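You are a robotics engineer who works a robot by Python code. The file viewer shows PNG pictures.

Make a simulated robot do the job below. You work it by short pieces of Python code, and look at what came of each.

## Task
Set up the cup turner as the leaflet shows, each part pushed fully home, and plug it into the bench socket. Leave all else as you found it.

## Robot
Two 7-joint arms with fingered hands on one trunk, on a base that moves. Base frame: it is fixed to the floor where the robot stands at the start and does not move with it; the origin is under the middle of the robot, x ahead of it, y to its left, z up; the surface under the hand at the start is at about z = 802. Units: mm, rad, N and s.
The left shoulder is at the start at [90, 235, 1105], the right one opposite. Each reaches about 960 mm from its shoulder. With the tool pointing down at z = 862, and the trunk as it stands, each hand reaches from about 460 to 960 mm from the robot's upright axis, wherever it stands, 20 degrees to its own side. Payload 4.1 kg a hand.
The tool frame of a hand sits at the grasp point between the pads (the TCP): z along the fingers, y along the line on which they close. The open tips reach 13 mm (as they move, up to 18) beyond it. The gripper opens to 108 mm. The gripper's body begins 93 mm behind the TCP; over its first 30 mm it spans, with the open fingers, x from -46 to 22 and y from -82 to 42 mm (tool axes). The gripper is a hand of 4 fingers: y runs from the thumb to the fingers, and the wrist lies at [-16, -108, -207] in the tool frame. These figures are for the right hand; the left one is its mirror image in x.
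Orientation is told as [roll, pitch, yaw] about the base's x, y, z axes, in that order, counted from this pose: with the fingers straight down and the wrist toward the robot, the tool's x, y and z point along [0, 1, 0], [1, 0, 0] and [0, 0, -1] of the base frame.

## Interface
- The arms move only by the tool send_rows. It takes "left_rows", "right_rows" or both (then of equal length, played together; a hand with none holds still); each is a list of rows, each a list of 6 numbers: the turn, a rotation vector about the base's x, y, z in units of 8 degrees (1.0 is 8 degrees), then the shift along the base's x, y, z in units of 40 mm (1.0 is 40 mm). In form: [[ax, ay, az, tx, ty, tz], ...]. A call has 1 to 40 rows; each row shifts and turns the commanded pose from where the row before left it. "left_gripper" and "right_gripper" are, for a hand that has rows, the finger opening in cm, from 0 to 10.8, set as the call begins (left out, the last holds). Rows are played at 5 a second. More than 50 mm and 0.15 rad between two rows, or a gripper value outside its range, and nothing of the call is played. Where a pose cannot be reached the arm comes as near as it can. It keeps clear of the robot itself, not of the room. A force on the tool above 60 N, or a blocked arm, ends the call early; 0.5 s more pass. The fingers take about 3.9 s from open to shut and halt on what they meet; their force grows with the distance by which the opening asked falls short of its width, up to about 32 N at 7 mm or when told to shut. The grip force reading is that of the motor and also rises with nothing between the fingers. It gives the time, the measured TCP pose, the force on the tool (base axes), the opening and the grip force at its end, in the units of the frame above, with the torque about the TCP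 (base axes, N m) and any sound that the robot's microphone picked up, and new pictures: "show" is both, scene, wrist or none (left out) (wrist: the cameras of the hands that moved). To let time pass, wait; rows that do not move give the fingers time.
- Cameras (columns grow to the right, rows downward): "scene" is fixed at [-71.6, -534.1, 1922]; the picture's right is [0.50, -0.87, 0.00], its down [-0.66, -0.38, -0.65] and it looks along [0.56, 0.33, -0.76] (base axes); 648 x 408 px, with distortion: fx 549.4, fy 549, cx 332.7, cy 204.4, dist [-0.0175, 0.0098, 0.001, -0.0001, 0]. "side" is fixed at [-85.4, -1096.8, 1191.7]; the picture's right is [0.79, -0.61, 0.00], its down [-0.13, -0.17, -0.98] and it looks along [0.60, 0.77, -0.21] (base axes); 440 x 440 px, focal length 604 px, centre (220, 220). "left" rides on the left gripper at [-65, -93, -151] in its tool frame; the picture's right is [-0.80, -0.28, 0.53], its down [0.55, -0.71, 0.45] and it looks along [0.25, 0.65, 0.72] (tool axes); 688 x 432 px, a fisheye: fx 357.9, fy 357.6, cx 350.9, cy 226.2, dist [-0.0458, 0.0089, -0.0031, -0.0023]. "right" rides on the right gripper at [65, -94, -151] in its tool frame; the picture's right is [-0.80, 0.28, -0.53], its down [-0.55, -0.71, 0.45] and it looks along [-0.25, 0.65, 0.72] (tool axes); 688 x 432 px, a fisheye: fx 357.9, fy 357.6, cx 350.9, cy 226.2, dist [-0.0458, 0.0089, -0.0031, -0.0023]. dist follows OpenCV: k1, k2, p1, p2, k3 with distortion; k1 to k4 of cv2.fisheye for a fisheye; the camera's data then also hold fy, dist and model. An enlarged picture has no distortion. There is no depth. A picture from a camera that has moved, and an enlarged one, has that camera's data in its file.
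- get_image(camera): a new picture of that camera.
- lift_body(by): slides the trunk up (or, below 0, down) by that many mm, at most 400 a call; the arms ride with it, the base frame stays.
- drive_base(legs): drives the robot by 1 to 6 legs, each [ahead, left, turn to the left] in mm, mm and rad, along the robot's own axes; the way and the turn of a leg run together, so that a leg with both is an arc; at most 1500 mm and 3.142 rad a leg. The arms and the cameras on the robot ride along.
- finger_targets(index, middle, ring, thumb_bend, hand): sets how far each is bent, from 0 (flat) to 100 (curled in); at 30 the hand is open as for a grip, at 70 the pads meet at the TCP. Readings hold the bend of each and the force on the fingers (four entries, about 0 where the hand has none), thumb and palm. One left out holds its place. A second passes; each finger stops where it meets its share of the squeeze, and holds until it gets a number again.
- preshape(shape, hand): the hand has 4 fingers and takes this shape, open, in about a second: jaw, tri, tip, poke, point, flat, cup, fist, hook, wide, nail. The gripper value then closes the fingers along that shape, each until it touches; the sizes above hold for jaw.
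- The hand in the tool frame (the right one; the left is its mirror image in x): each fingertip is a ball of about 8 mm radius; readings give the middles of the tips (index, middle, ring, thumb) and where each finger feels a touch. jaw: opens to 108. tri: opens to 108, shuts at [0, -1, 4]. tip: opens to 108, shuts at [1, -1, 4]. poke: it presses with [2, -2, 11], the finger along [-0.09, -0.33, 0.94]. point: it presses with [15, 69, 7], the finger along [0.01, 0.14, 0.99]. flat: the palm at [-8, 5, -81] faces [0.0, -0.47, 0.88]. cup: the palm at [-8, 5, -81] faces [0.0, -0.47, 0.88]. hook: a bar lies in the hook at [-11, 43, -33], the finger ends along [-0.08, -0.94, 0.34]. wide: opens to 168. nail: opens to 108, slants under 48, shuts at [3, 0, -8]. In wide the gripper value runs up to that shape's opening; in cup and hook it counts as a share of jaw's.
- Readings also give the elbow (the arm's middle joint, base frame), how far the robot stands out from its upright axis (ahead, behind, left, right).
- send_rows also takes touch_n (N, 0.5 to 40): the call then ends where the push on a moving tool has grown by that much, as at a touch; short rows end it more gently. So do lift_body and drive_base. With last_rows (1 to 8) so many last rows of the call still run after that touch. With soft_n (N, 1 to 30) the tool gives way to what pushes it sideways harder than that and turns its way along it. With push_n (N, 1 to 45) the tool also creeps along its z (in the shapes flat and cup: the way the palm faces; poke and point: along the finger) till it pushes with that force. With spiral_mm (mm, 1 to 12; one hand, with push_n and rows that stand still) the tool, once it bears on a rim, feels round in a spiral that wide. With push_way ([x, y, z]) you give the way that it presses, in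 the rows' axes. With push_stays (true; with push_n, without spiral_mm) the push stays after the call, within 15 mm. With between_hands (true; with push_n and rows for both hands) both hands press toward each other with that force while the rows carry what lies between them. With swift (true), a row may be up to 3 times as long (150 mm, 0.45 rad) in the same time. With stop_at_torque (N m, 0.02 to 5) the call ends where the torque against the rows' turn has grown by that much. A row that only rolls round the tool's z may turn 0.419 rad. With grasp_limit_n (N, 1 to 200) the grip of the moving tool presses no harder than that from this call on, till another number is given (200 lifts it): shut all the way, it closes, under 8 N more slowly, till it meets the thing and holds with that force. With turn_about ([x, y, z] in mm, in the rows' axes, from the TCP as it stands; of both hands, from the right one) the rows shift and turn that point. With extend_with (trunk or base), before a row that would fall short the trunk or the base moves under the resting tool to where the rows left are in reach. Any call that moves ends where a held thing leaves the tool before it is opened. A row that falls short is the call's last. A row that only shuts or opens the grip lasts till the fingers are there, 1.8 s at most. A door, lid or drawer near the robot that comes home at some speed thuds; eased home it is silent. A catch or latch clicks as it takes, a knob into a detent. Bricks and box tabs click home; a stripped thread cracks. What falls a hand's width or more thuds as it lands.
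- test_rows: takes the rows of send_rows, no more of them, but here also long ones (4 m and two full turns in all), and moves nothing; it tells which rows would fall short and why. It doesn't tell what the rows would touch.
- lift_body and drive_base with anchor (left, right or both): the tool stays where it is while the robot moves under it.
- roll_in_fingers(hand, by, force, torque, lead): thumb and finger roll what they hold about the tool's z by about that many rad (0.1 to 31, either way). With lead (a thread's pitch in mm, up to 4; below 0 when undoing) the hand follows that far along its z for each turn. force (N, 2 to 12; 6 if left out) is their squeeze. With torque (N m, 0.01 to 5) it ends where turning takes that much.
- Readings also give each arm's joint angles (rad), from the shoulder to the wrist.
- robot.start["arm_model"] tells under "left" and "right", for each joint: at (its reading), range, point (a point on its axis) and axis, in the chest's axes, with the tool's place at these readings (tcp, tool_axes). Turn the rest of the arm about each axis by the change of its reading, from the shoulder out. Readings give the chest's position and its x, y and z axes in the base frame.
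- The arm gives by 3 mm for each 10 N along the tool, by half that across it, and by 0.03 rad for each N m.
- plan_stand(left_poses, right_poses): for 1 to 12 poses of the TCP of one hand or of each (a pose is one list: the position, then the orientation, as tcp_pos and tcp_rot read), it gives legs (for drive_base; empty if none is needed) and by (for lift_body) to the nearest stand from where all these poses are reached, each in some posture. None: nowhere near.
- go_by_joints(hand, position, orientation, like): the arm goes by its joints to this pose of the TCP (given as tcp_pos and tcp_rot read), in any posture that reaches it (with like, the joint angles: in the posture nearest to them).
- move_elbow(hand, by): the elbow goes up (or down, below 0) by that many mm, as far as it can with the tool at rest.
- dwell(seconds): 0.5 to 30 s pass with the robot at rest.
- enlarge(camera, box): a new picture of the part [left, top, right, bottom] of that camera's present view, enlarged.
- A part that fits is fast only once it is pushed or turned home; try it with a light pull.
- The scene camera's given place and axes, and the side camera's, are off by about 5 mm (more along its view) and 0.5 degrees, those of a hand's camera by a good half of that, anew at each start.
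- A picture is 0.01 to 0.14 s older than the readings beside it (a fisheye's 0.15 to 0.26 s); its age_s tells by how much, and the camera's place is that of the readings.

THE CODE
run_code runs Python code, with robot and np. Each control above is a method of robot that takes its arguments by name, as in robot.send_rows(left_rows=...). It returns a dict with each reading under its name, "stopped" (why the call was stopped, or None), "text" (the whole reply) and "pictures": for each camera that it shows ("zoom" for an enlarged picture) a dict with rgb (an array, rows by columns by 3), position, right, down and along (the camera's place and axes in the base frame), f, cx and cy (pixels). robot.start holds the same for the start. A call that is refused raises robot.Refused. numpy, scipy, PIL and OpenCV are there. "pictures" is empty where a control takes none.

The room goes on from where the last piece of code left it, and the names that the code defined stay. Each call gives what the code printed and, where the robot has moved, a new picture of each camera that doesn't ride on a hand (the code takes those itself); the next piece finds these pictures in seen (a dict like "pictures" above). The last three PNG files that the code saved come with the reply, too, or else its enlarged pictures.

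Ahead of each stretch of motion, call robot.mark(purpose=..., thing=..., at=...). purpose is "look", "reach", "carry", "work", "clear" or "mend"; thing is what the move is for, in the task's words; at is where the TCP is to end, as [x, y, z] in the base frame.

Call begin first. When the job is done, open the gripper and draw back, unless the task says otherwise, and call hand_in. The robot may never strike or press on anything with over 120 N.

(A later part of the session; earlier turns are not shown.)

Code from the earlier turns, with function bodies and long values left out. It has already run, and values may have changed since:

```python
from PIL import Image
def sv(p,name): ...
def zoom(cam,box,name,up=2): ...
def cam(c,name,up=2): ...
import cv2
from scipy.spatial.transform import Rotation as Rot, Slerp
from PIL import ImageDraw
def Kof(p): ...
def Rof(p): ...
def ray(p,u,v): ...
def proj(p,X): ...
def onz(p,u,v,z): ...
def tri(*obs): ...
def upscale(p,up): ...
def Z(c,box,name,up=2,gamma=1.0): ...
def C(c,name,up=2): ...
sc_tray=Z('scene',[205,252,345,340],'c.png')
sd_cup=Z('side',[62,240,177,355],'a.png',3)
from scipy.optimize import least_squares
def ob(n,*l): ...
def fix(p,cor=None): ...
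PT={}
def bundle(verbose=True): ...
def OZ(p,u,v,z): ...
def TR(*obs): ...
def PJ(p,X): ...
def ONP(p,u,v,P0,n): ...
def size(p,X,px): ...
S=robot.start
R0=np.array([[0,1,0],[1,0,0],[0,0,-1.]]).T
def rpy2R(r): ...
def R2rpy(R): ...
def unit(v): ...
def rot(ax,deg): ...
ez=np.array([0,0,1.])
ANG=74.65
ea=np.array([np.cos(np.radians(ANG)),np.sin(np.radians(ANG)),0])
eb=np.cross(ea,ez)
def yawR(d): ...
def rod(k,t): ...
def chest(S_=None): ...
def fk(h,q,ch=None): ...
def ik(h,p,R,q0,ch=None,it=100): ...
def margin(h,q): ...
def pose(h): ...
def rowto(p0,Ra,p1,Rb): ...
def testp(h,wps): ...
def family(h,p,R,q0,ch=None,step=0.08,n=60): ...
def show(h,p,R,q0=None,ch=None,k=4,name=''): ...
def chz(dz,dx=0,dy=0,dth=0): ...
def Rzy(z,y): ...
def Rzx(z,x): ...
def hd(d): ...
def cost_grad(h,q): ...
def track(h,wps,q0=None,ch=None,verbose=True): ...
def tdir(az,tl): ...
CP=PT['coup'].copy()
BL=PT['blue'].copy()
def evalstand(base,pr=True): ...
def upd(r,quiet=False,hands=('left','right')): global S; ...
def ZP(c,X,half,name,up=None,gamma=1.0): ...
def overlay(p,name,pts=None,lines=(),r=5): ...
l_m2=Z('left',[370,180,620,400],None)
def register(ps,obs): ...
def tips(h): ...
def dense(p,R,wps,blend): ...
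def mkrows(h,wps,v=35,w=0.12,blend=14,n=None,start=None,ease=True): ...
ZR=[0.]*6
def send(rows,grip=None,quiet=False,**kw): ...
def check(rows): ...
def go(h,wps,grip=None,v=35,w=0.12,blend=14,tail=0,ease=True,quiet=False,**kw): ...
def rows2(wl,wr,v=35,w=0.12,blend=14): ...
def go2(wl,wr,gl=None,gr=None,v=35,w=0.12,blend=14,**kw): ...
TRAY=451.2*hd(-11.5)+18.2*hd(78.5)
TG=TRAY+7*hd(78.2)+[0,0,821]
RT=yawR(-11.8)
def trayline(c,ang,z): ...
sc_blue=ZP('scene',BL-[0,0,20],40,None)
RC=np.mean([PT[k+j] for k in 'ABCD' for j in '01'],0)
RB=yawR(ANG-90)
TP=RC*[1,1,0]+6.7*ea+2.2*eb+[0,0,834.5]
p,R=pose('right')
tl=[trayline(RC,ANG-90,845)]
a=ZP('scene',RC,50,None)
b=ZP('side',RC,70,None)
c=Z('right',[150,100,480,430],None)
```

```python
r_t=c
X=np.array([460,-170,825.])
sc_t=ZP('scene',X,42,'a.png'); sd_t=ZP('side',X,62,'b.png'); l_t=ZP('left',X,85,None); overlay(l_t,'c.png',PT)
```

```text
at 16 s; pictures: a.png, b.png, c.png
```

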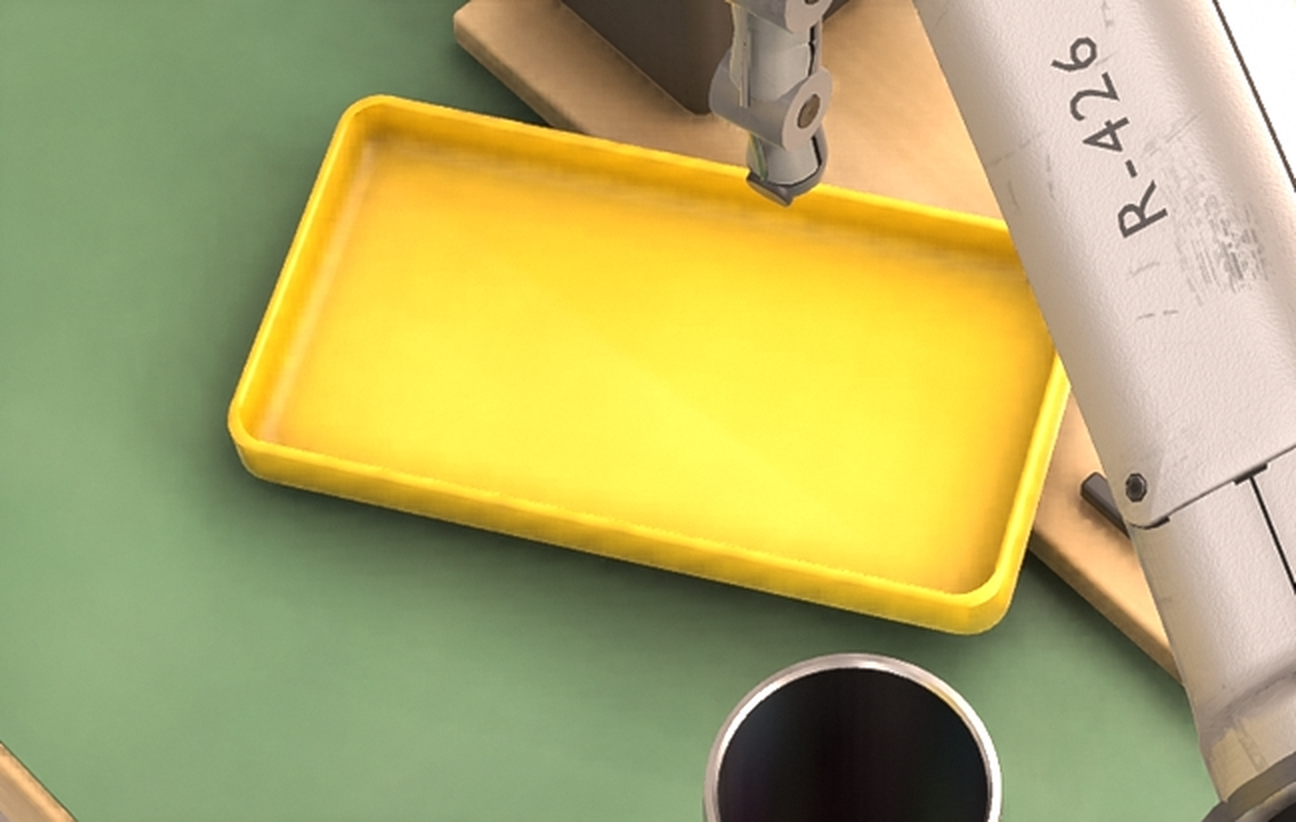

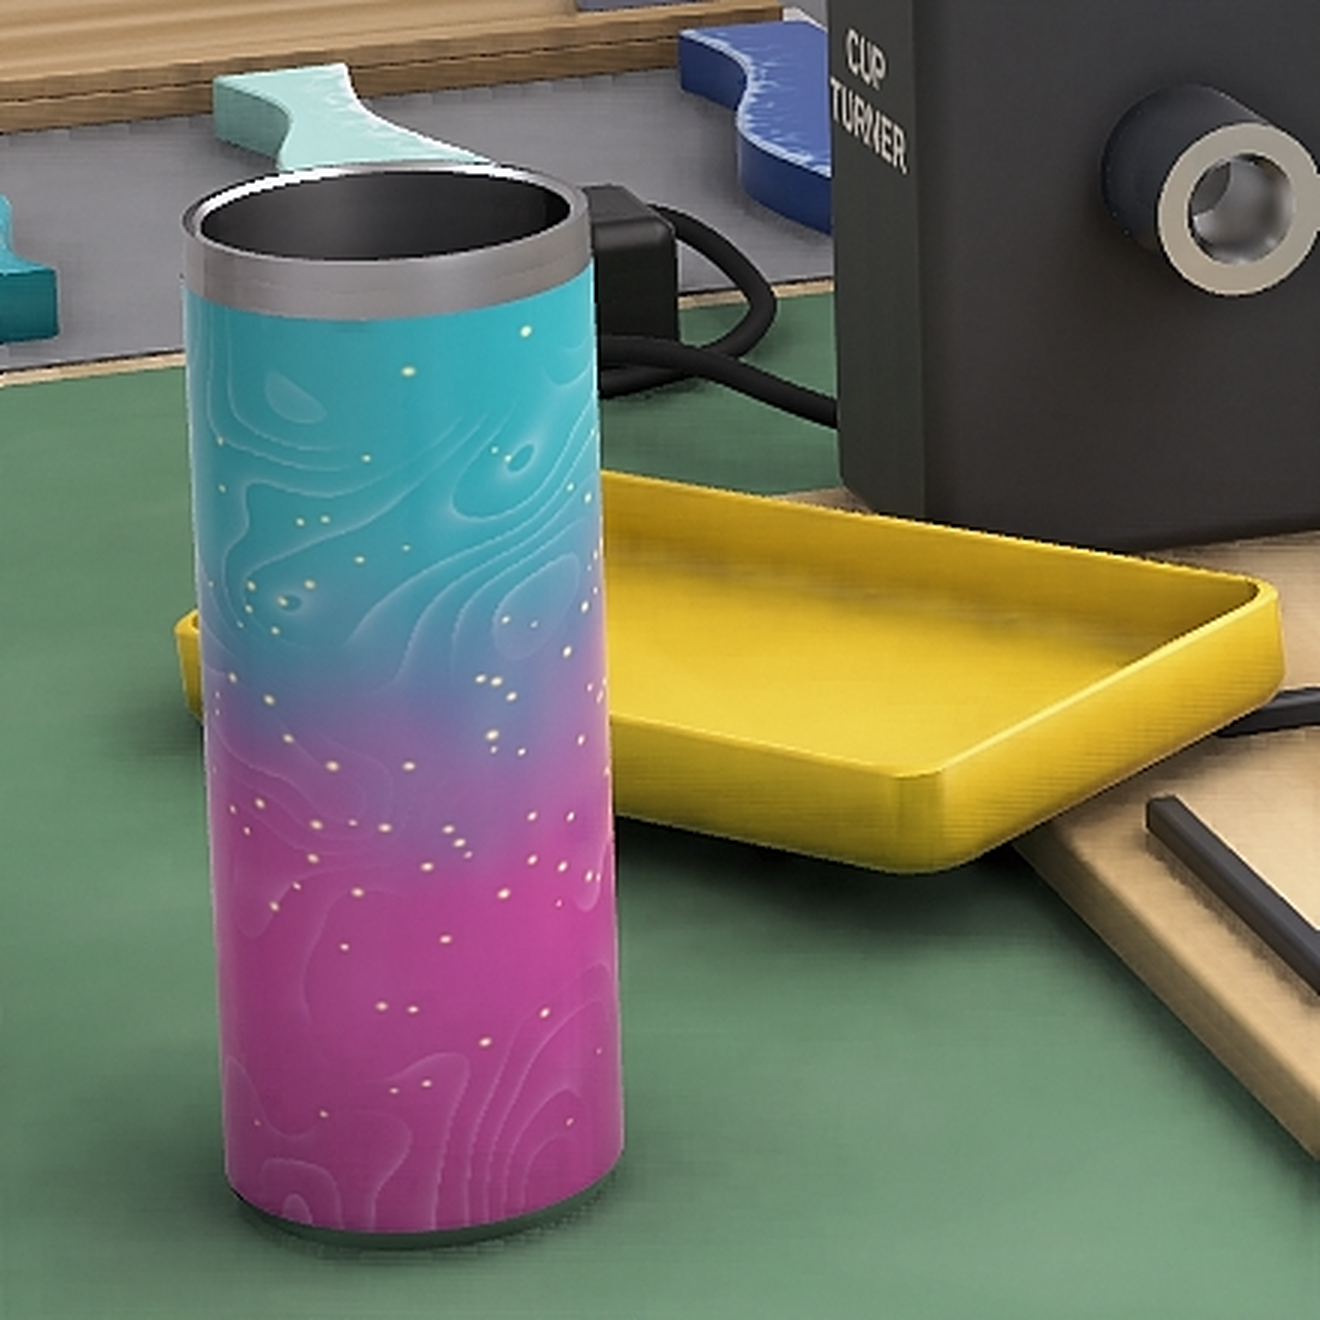

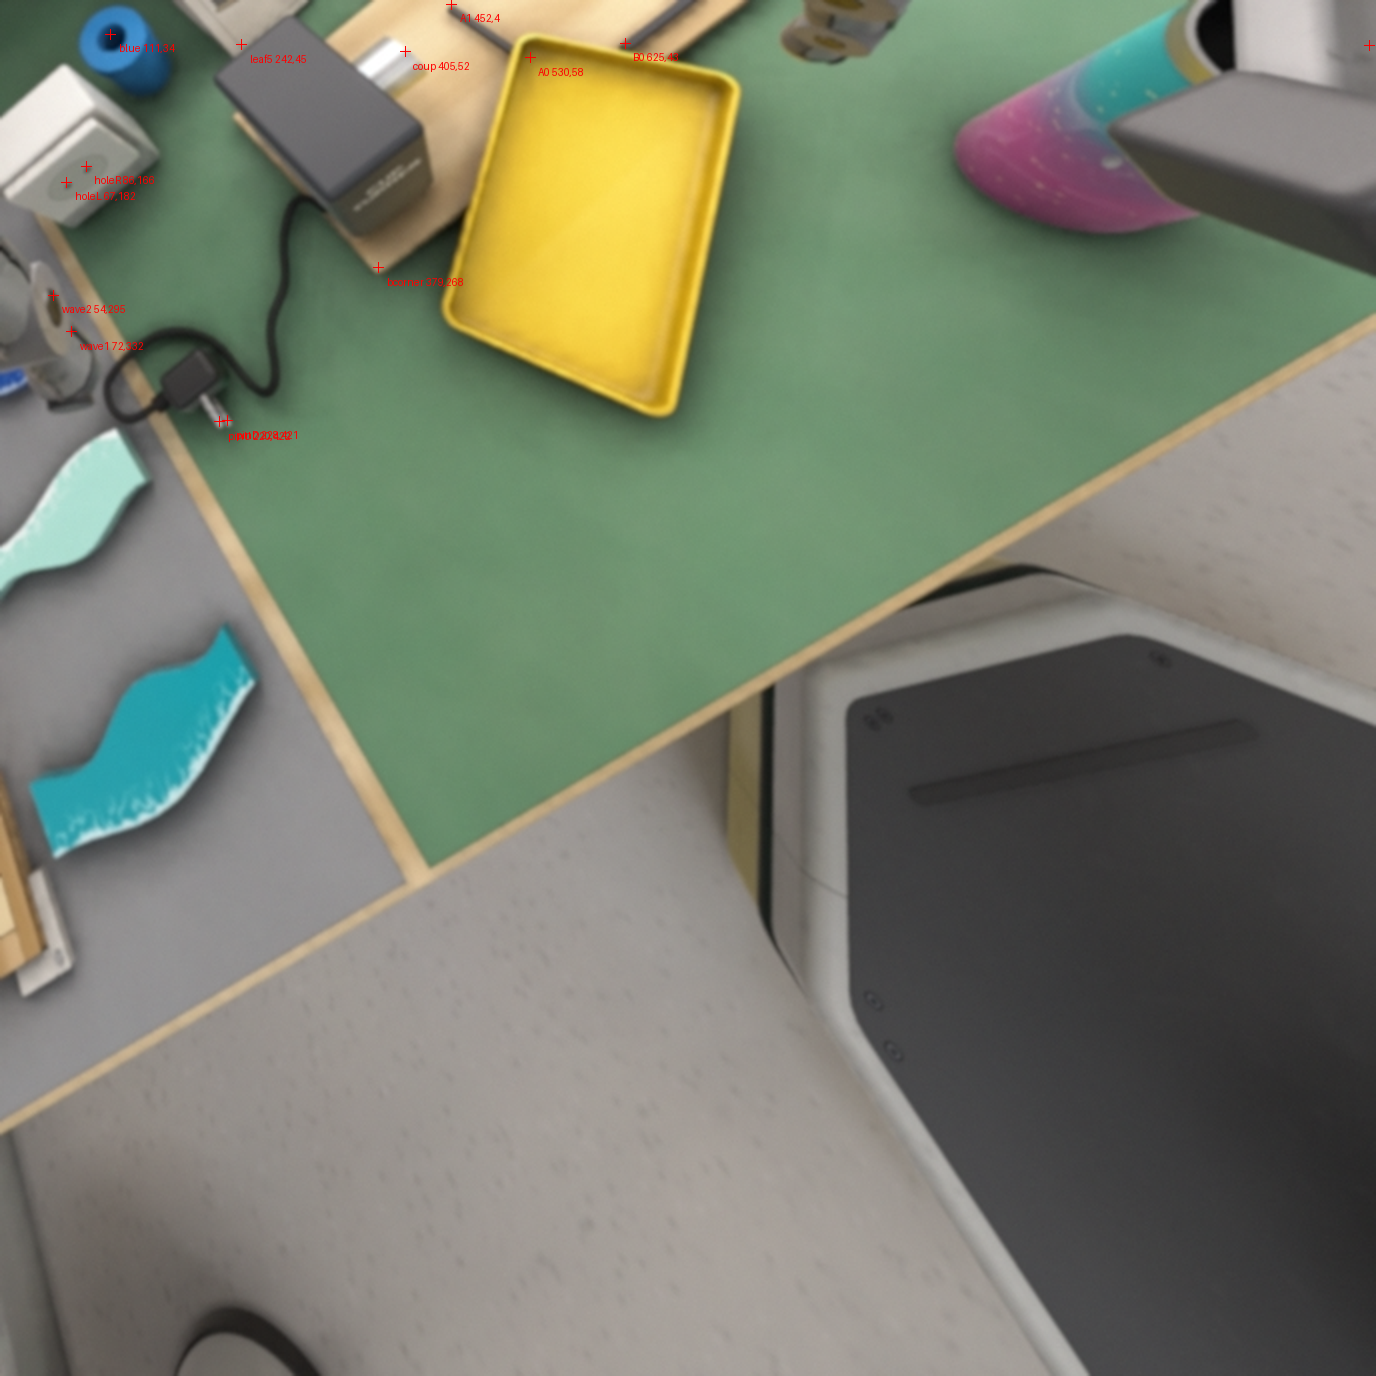

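```python
from scipy.spatial import ConvexHull
def sdist(P2,pts):
    eq=ConvexHull(P2).equations; return (pts@eq[:,:2].T+eq[:,2]).max(1)
def maskpts(p,lo,hi,step=6):
    hsv=cv2.cvtColor(p['rgb'],cv2.COLOR_RGB2HSV); m=cv2.inRange(hsv,np.array(lo),np.array(hi))
    m=cv2.morphologyEx(m,cv2.MORPH_OPEN,np.ones((3,3),np.uint8))
    cs=cv2.findContours(m,cv2.RETR_EXTERNAL,cv2.CHAIN_APPROX_NONE)[0]; cs=[c[:,0] for c in cs if cv2.contourArea(c)>800]
    P=np.vstack(cs)[::step]+0.5; H,W=m.shape
    return P[(P[:,0]>3)&(P[:,1]>3)&(P[:,0]<W-3)&(P[:,1]<H-3)]
def silfit(model,x0,views,gates=(8,3,1.2),prior=None):
    x=np.array(x0,float); V=[(fix(p),np.array(P,float)) for p,P in views]
    def res(x):
        M=model(x); return [sdist(proj(q,M),P)*((M.mean(0)-q['position'])@q['along'])/q['f'] for q,P in V]
    for g in gates:
        keep=[np.abs(r)<g for r in res(x)]
        s=least_squares(lambda x:np.concatenate([r[k] for r,k in zip(res(x),keep)]+([np.array(prior(x))] if prior else [])),x,loss='soft_l1',f_scale=0.4,diff_step=None); x=s.x
    print('fit',[(int(k.sum()),len(k),round(float(np.std(r[k])),2) if k.any() else 0) for r,k in zip(res(x),keep)]); return x
def hullov(p,M,name,pts=None):
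    Ms=M if isinstance(M,list) else [M]; L=[]
    for M in Ms:
        v=ConvexHull(PJ(p,M)).vertices; L.append(M[np.r_[v,v[0]]])
    overlay(p,name,pts,L)
def traypts(W=98,L=187.5,H=19,r=9):
    o=[]
    for k,(i,j) in enumerate([(1,1),(-1,1),(-1,-1),(1,-1)]):
        for t in np.radians(np.linspace(0,90,7)+90*k):
            for z in (0,H): o.append([i*(W/2-r)+r*np.cos(t),j*(L/2-r)+r*np.sin(t),z])
    return np.array(o)
YL=((17,165,60),(33,255,255))
def m0(x): return traypts(*x[4:8])@rot(ez,x[3]).T+x[:3]
x=silfit(m0,[445.8,-72.1,802,-11.8,98,187.5,19,9],[(p,maskpts(p,*YL)) for p in (sc_tray,sd_cup,l_m2)]); print(x); TD=x[4:8]
def RE(x): return Rot.from_euler('xyz',x,degrees=True).as_matrix()
def m1(x): return traypts(*TD)@RE(x[3:6]).T+x[:3]
c0=OZ(sc_t,665,355,822); d=OZ(sc_t,250,445,821)-OZ(sc_t,950,600,829)
x=silfit(m1,[c0[0],c0[1],810,-2,-5,np.degrees(np.arctan2(d[1],d[0]))-90],[(p,maskpts(p,*YL)) for p in (sc_t,sd_t)]); print(x); XT=x
hullov(sc_t,m1(x),'a.png');hullov(sd_t,m1(x),'b.png');hullov(r_t,m1(x),'c.png')
```

```text
fit [(299, 359, 0.37), (95, 431, 0.36), (187, 241, 0.33)]
[445.53 -71.99 808.92 -11.97  98.23 188.2   10.42  11.03]
fit [(323, 447, 0.37), (199, 444, 0.5)]
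[ 477.56 -162.29  815.86   -2.86   -6.07   14.77]
at 16 s; pictures: a.png, b.png, c.png
```

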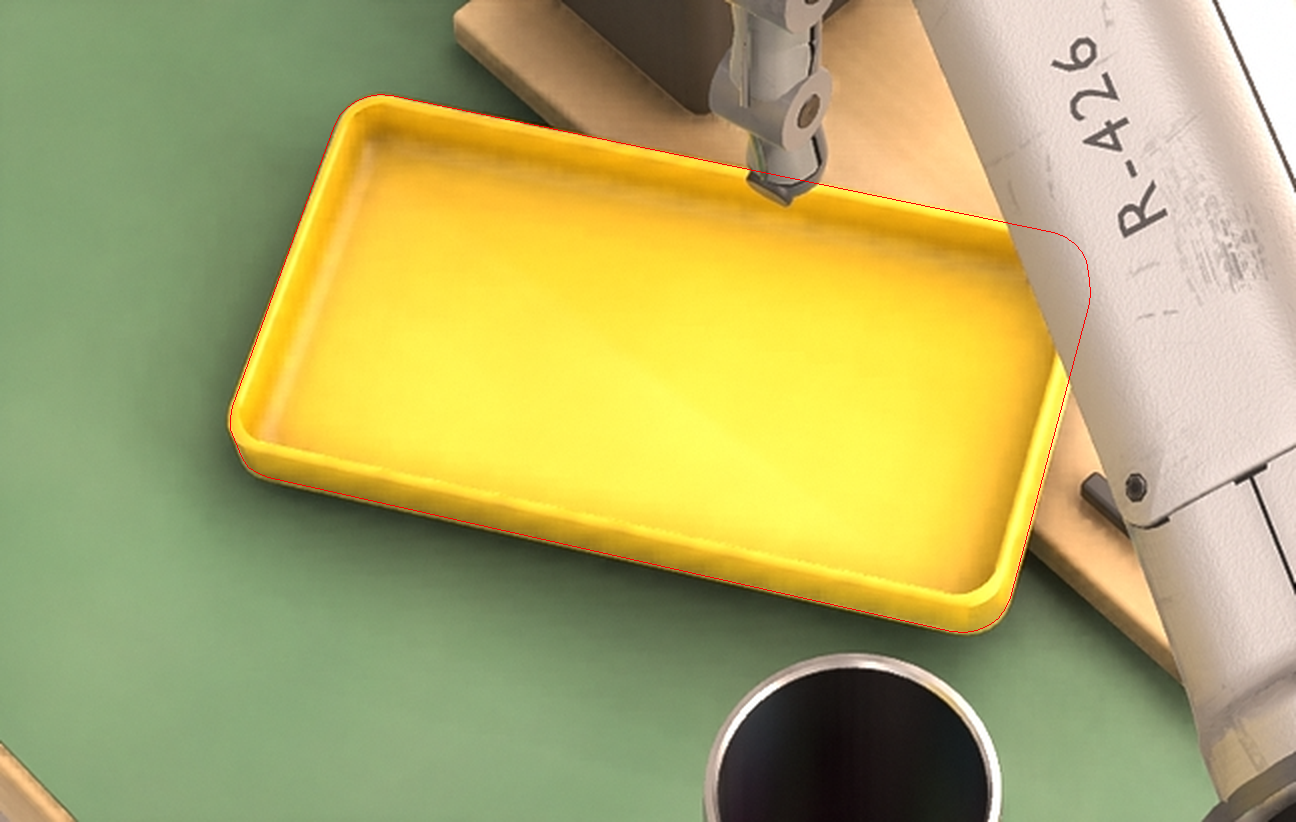

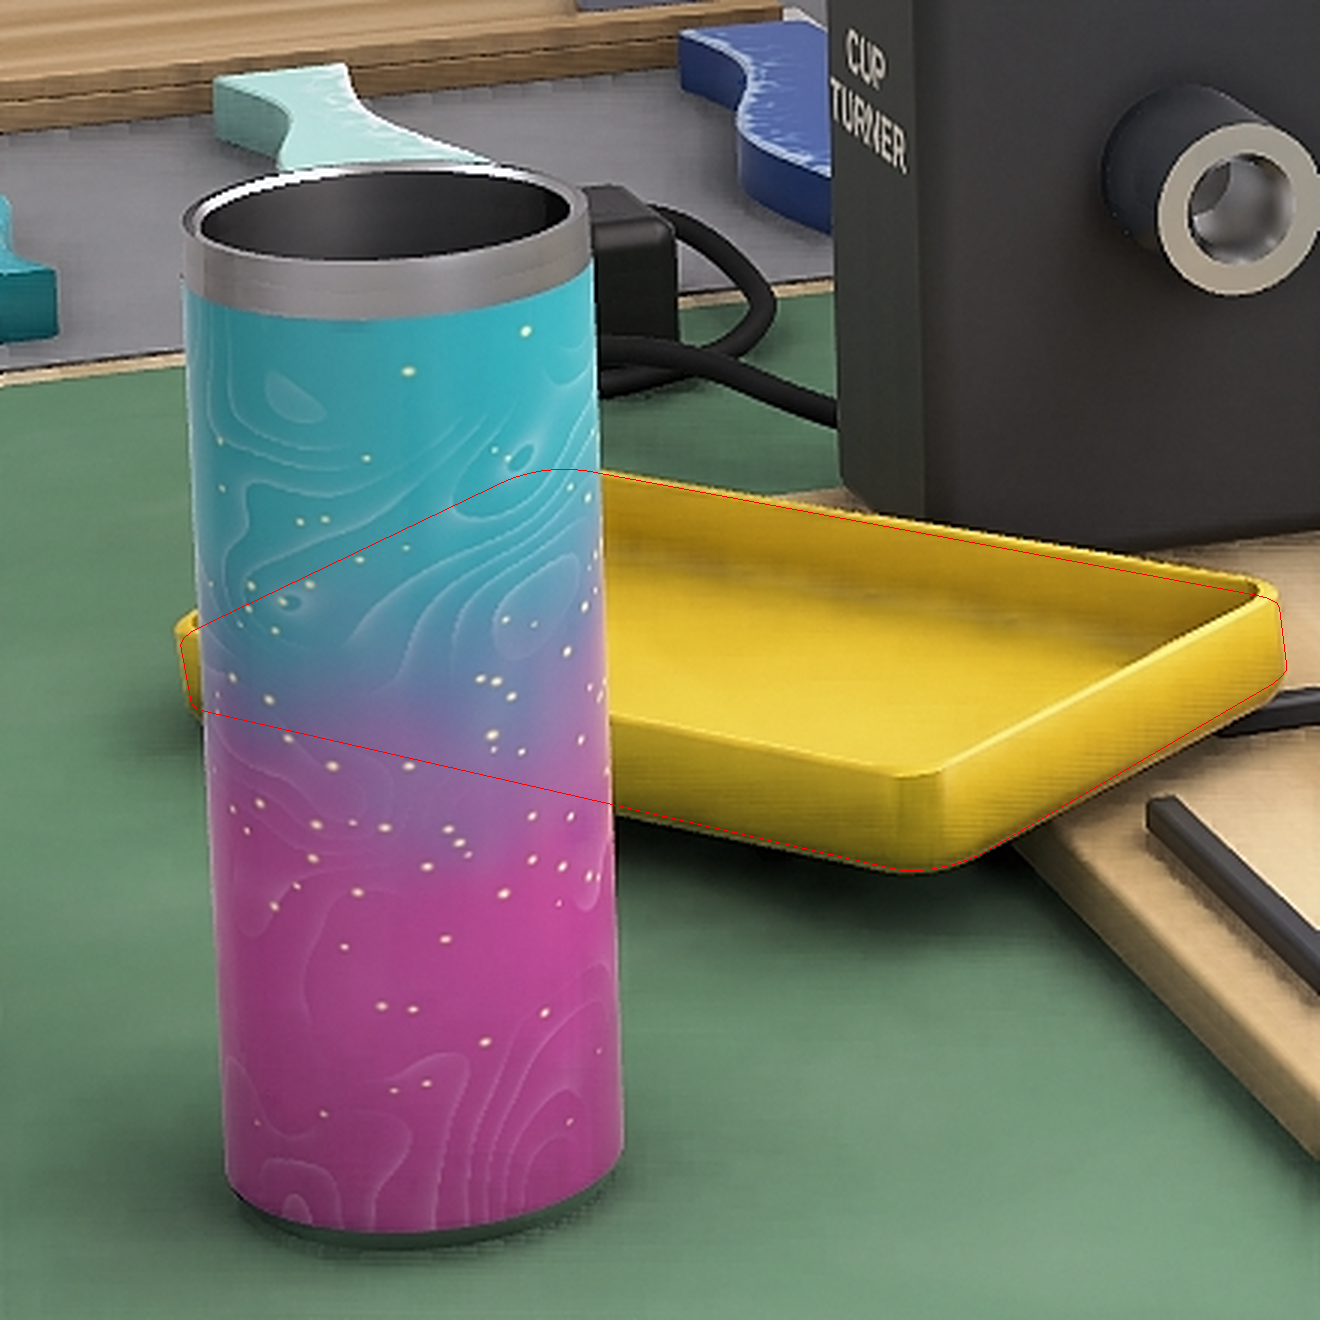

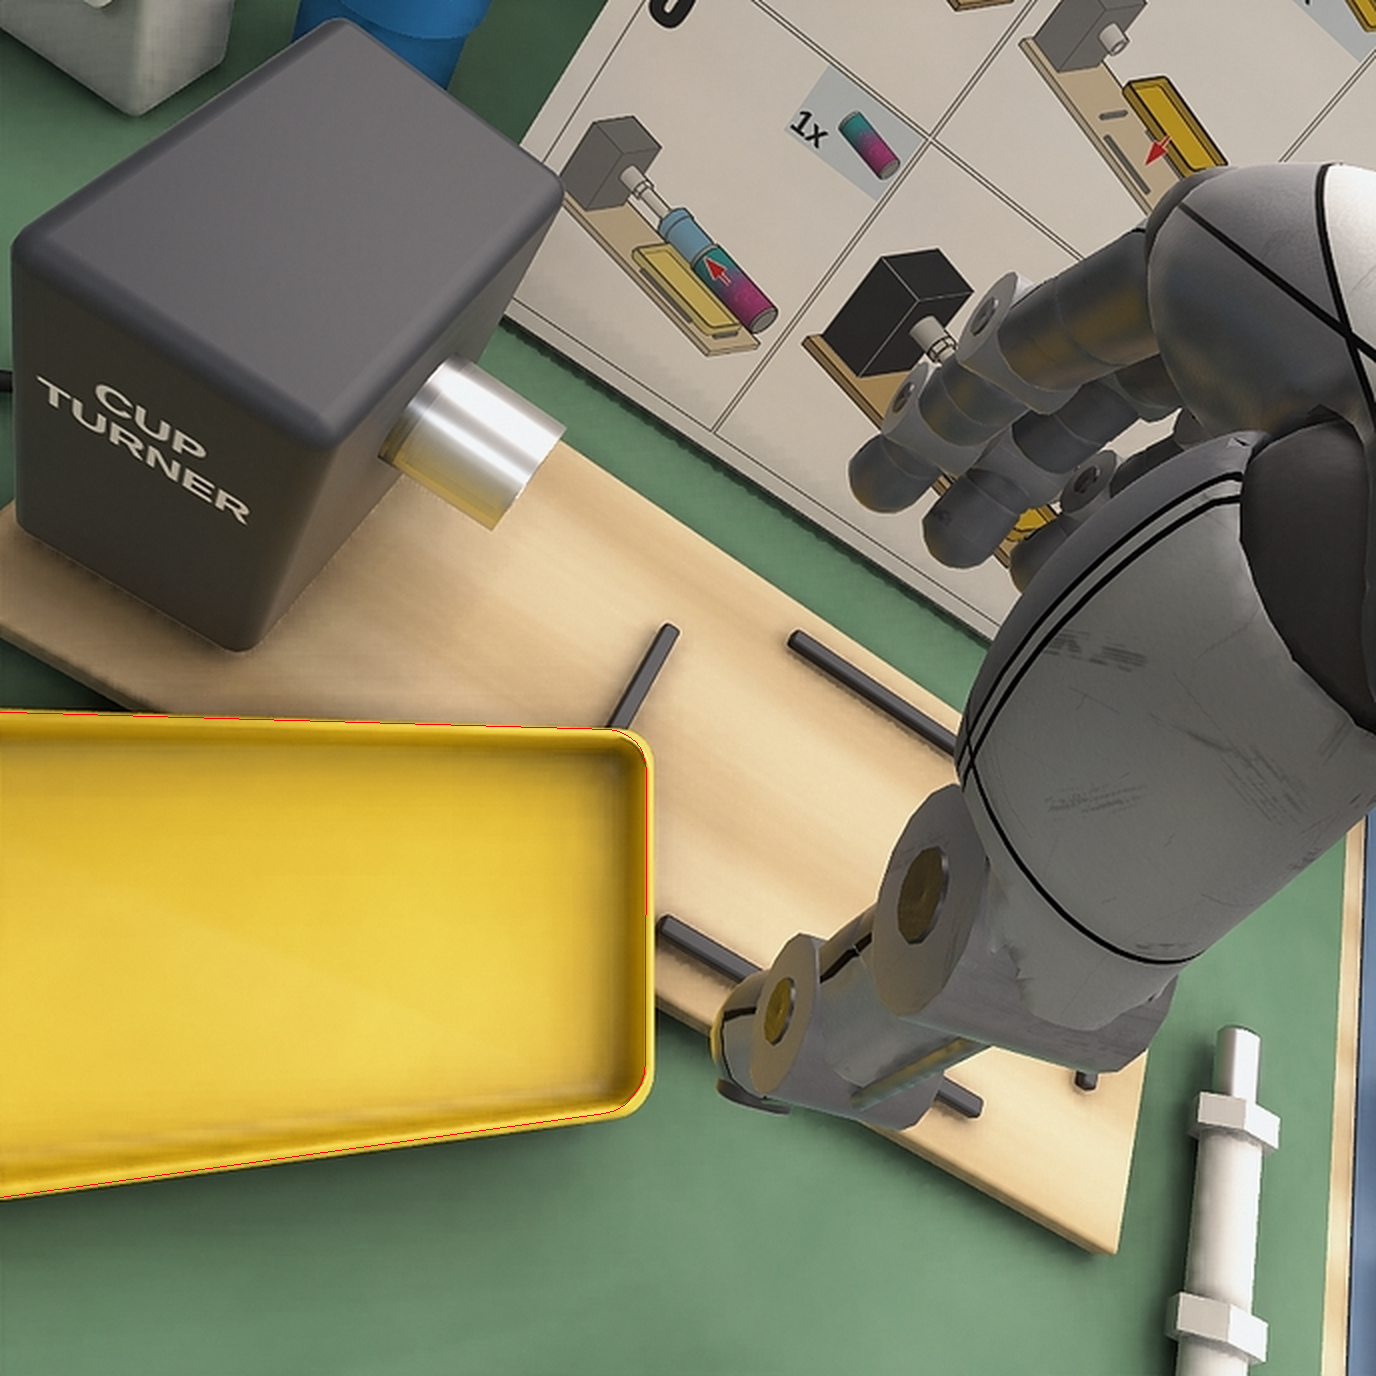

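```python
def traypts(W=98,L=188,H=18.5,r=10,rb=4):
    o=[]
    for k,(i,j) in enumerate([(1,1),(-1,1),(-1,-1),(1,-1)]):
        for t in np.radians(np.linspace(0,90,7)+90*k):
            for z,dr in [(H,0),(rb,0),(rb*.5,rb*.134),(rb*.134,rb*.5),(0,rb)]: o.append([i*(W/2-r)+(r-dr)*np.cos(t),j*(L/2-r)+(r-dr)*np.sin(t),z])
    return np.array(o)
m0=lambda x: traypts(*x[3:8])@rot(ez,x[2]).T+[x[0],x[1],802]
sdp0=[(146,420),(148,470),(170,396),(280,378),(390,364),(200,556),(300,676),(400,797),(860,751),(940,739),(985,700),(985,630),(860,503),(940,575)]
x=silfit(m0,[445.8,-72.1,-11.8,98,188,18.5,10,4],[(sc_tray,maskpts(sc_tray,*YL,step=20)),(sd_cup,sdp0*3),(l_m2,maskpts(l_m2,*YL,step=20))]); print(x); TD=x[3:8]
sdp=[(610,470),(800,499),(1000,532),(1240,571),(1277,600),(1284,660),(1220,735),(1100,800),(980,860),(900,874),(760,845),(630,816),(175,635),(184,700)]
XT=silfit(m1,[477.5,-162.3,811,-3,-6,14.8],[(sc_t,maskpts(sc_t,*YL,step=20)),(sd_t,sdp*3)]); print(XT)
M=m1(XT); print(M[:,2].min())
hullov(sd_t,M,'b.png');hullov(r_t,M,'c.png')
```

```text
fit [(86, 108, 0.21), (42, 42, 0.34), (56, 73, 0.37)]
[445.6  -71.93 -11.92  97.72 187.18  18.63   9.76   6.05]
fit [(97, 134, 0.35), (36, 42, 0.53)]
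[ 477.36 -163.29  810.89   -3.3    -4.52   14.73]
802.641653276454
at 16 s; pictures: b.png, c.png
```

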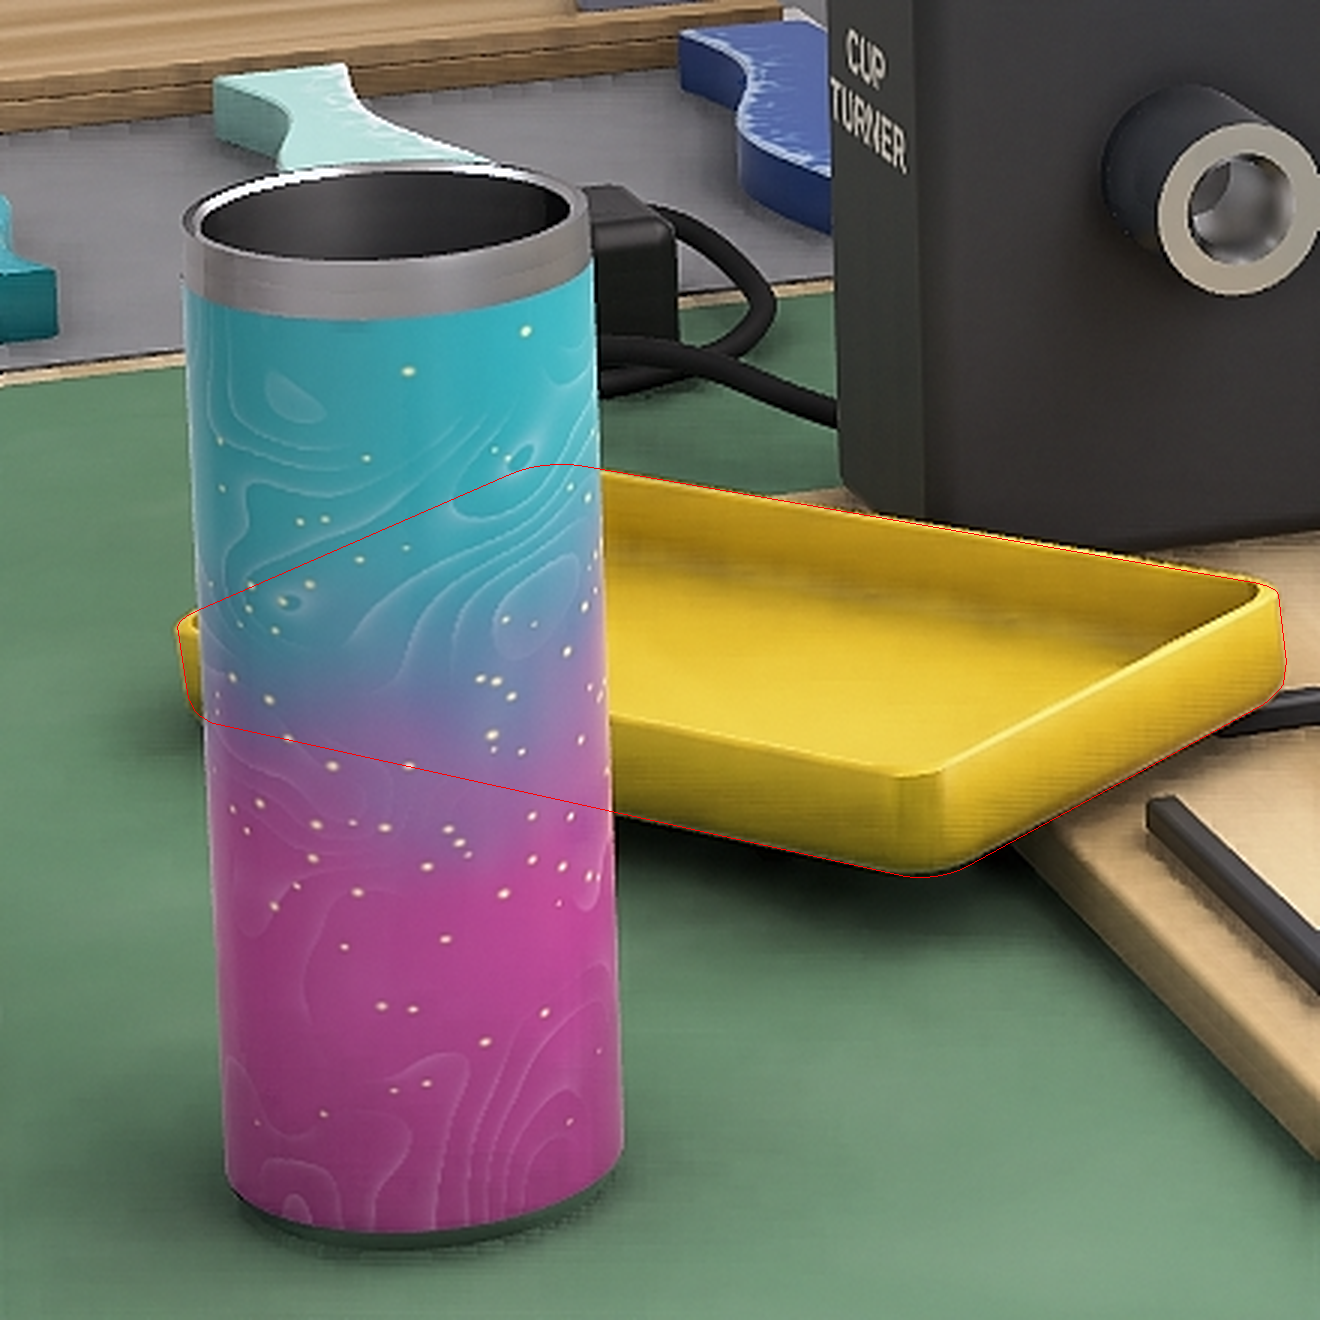

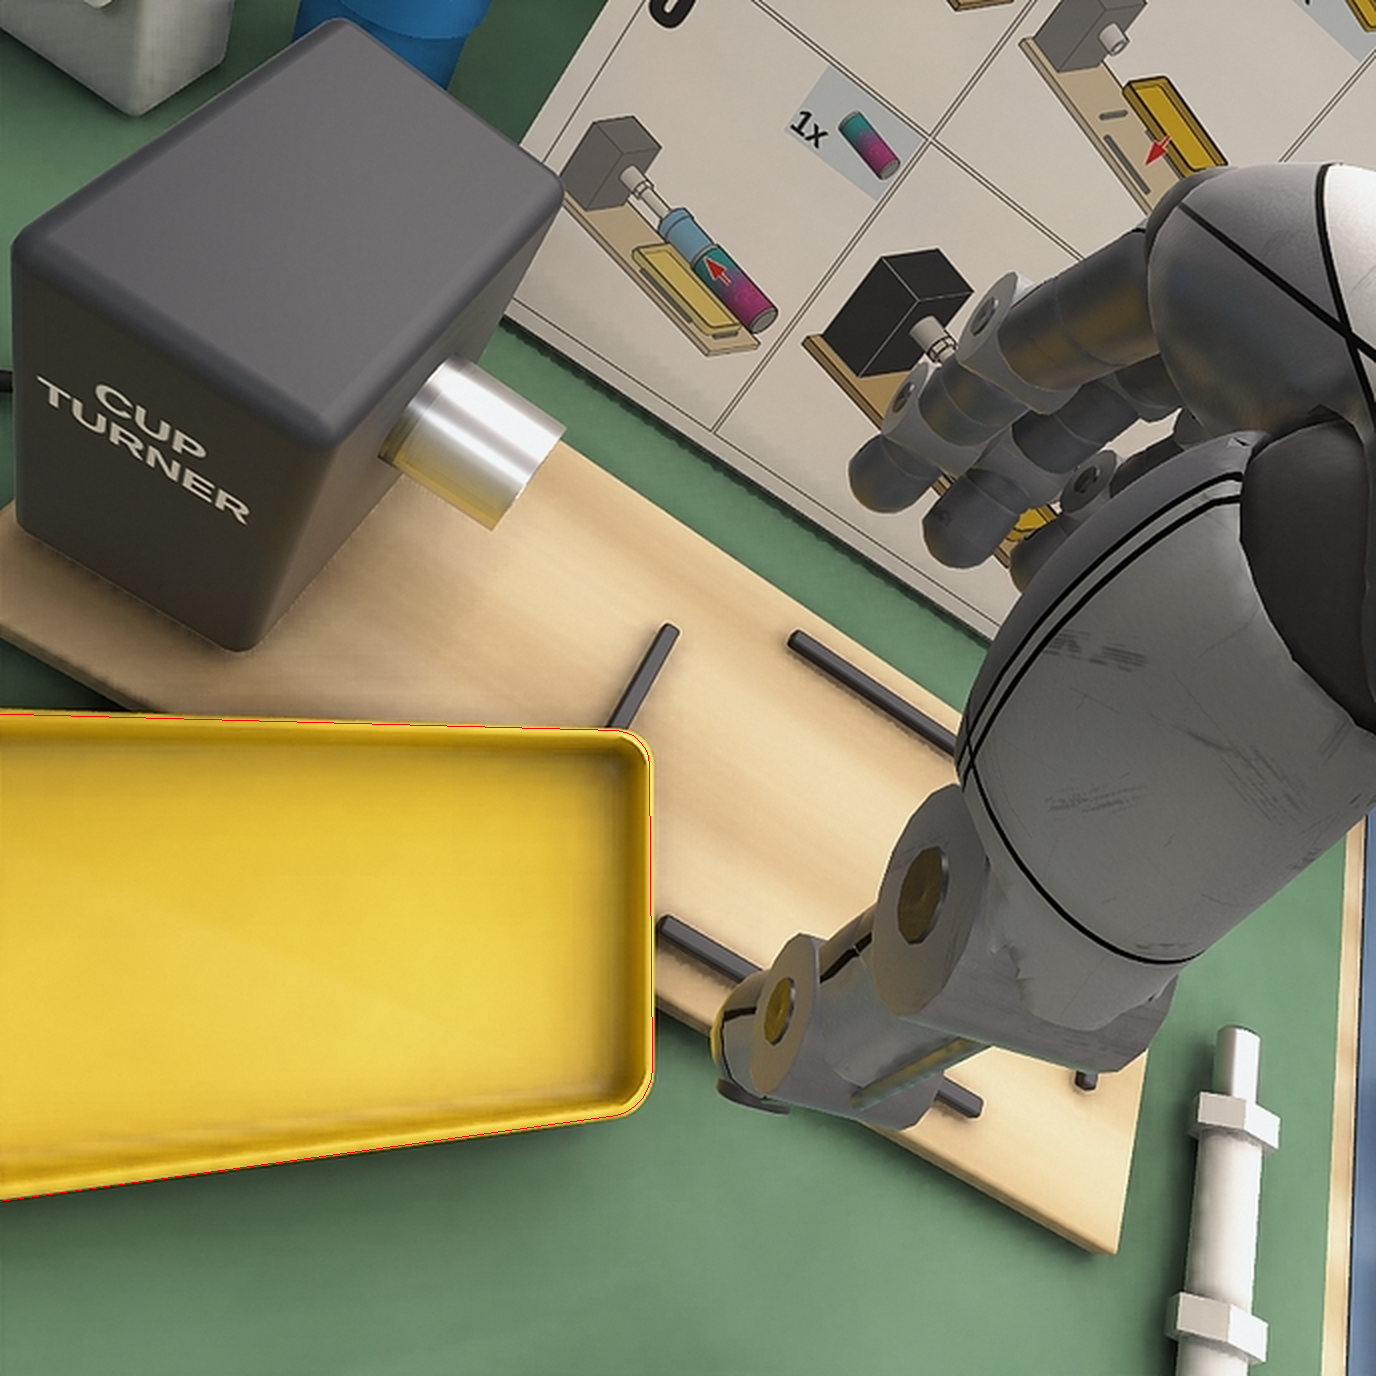

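```python
def seg(a,b,r,n=5): return [np.r_[np.array(a)+(np.array(b)-np.array(a))*t,r] for t in np.linspace(0,1,n)]
def handsph(h,p,R,w=108):
    s=1 if h=='right' else -1; T=lambda x,y,z: p+R@np.array([s*x,y,z]); y=w/2+8; o={}
    o['flange']=seg(T(-16,-108,-207),T(-16,-62,-146),42,3)
    o['cam']=seg(T(67,-100,-158),T(70,-106,-165),24,2)
    o['palm']=sum([seg(T(x,-50,-122),T(x,22,-86),18,4) for x in (-30,-12,6)],[])
    o['thumb']=seg(T(3,-35,-95),T(0,-46+(62-y)*.15,-58),17,3)+seg(T(0,-46+(62-y)*.15,-58),T(-4,-y+6-(62-y)*.35,-20),12,3)+[np.r_[T(-5,-y,4),9]]
    o['fingers']=sum([seg(T(x*1.3+3,35,-82),T(x*1.15,yy-(62-y)*.35,-42),11,3)+seg(T(x*1.15,yy-(62-y)*.35,-42),T(x,y,4),9.5,4) for x,yy in ((9,55),(-10,67),(-28,62))],[])
    return o
def armsph(h,q,ch=None,w=108):
    t,R,P,A=fk(h,q,ch); s=1 if h=='right' else -1; o=handsph(h,t,R,w); a6=A[5]*SG6[h]
    o['upper']=seg(P[1],P[3],52,6); o['elbow']=seg(P[3]-25*A[3],P[3]+25*A[3],62,3)
    o['fore']=seg(P[3],P[4],50,3)+seg(P[4],P[5]-60*a6,38,6)
    o['wrist']=seg(P[5]-55*a6,P[5]+25*a6,46,4)
    return o
SG6={'right':1,'left':-1}
def drawsph(p,os,name):
    im=Image.fromarray(p['rgb']).copy(); d=ImageDraw.Draw(im); q=fix(p)
    for o in os:
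        for k,L in o.items():
            for s in L:
                dep=(s[:3]-q['position'])@q['along']
                if dep<50: continue
                u,v=proj(q,s[:3])[0]; r=s[3]*q['f']/dep; d.ellipse([u-r,v-r,u+r,v+r],outline=(255,0,0))
    im.save(name)
def boxd(X,lo,hi):
    c=np.c_[X@eb,X@ea,X[:,2]]; d=np.maximum(np.array(lo)-c,c-np.array(hi)); return np.linalg.norm(np.maximum(d,0),axis=1)+np.minimum(d.max(1),0)
def cyld(X,p0,ax,L,r):
    d=X-p0; t=d@ax; rr=np.linalg.norm(d-t[:,None]*ax,axis=1); e=np.c_[rr-r,np.maximum(-t,t-L)]; return np.linalg.norm(np.maximum(e,0),axis=1)+np.minimum(e.max(1),0)
LF0=np.array([696.7,-142.9,806.6]); LFu=unit(np.array([601.9,-548.5,806.6])-LF0); LFv=unit(PT['leafTL']-LF0); LFn=np.cross(LFv,LFu)
def leafd(X):
    c=np.c_[(X-LF0)@LFu,(X-LF0)@LFv,(X-LF0)@LFn]; d=np.maximum(np.array([0,0,-4])-c,c-np.array([419,300,4])); return np.linalg.norm(np.maximum(d,0),axis=1)
OBST={'table':lambda X:boxd(X,[322,-1500,770],[965,870,802]),'motor':lambda X:boxd(X,[557,13,802],[652,75,938]),'socket':lambda X:boxd(X,[681,147,802],[736,248,936]),
 'cup':lambda X:cyld(X,np.array([347,-289,802.]),ez,149,29.3),'leaf':leafd,'wall':lambda X:945-X@eb,'coup':lambda X:cyld(X,CP,ea,33,16)}
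def clear(o,lim=40):
    out=[]
    for n,f in OBST.items():
        b=min((float((f(np.array(L)[:,:3])-np.array(L)[:,3]).min()),k) for k,L in o.items())
        if b[0]<lim: out.append('%s-%s %.0f'%(n,b[1],b[0]))
    return ', '.join(out)
def plan(h,wps,w=108,q0=None,lim=40):
    qs,wv,mm=track(h,wps,q0=q0,verbose=False); print(h,'err %.3f margin %.2f'%(wv,mm))
    for (p,R),q in zip(wps,qs): print('  ',np.round(p),q,'elb',fk(h,q)[2][3].round(),'|',clear(armsph(h,q,w=w),lim))
    return qs
os_=[armsph(h,S[h+'_joint angles'],w=S[h+'_grip_width']) for h in ('left','right')]
drawsph(C('scene',None),os_,'a.png'); drawsph(C('side',None,3),os_,'b.png')
RTr=RE(XT[3:6]); TG=XT[:3]+RTr@[0.8,-14,15.5]; RT=RTr@R0; up=RTr[:,2]
plan('right',[(TG+100*up,RT),(TG+40*up,RT),(TG,RT)]);
```

```text
right err 0.000 margin 0.45
   [ 471. -173.  927.] [ 1.29  0.56 -1.16  1.75 -2.27  1.13 -2.36] elb [ 180. -493. 1140.] | motor-fingers 8, coup-fingers 32
   [ 477. -175.  867.] [ 1.22  0.53 -1.22  1.69 -2.36  1.04 -2.35] elb [ 176. -487. 1109.] | motor-fingers 7, coup-fingers 14
   [ 480. -176.  827.] [ 1.18  0.5  -1.26  1.63 -2.41  0.98 -2.35] elb [ 173. -481. 1088.] | table-thumb 8, motor-fingers 7, cup-flange 35, coup-fingers 12
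at 16 s; pictures: a.png, b.png
```

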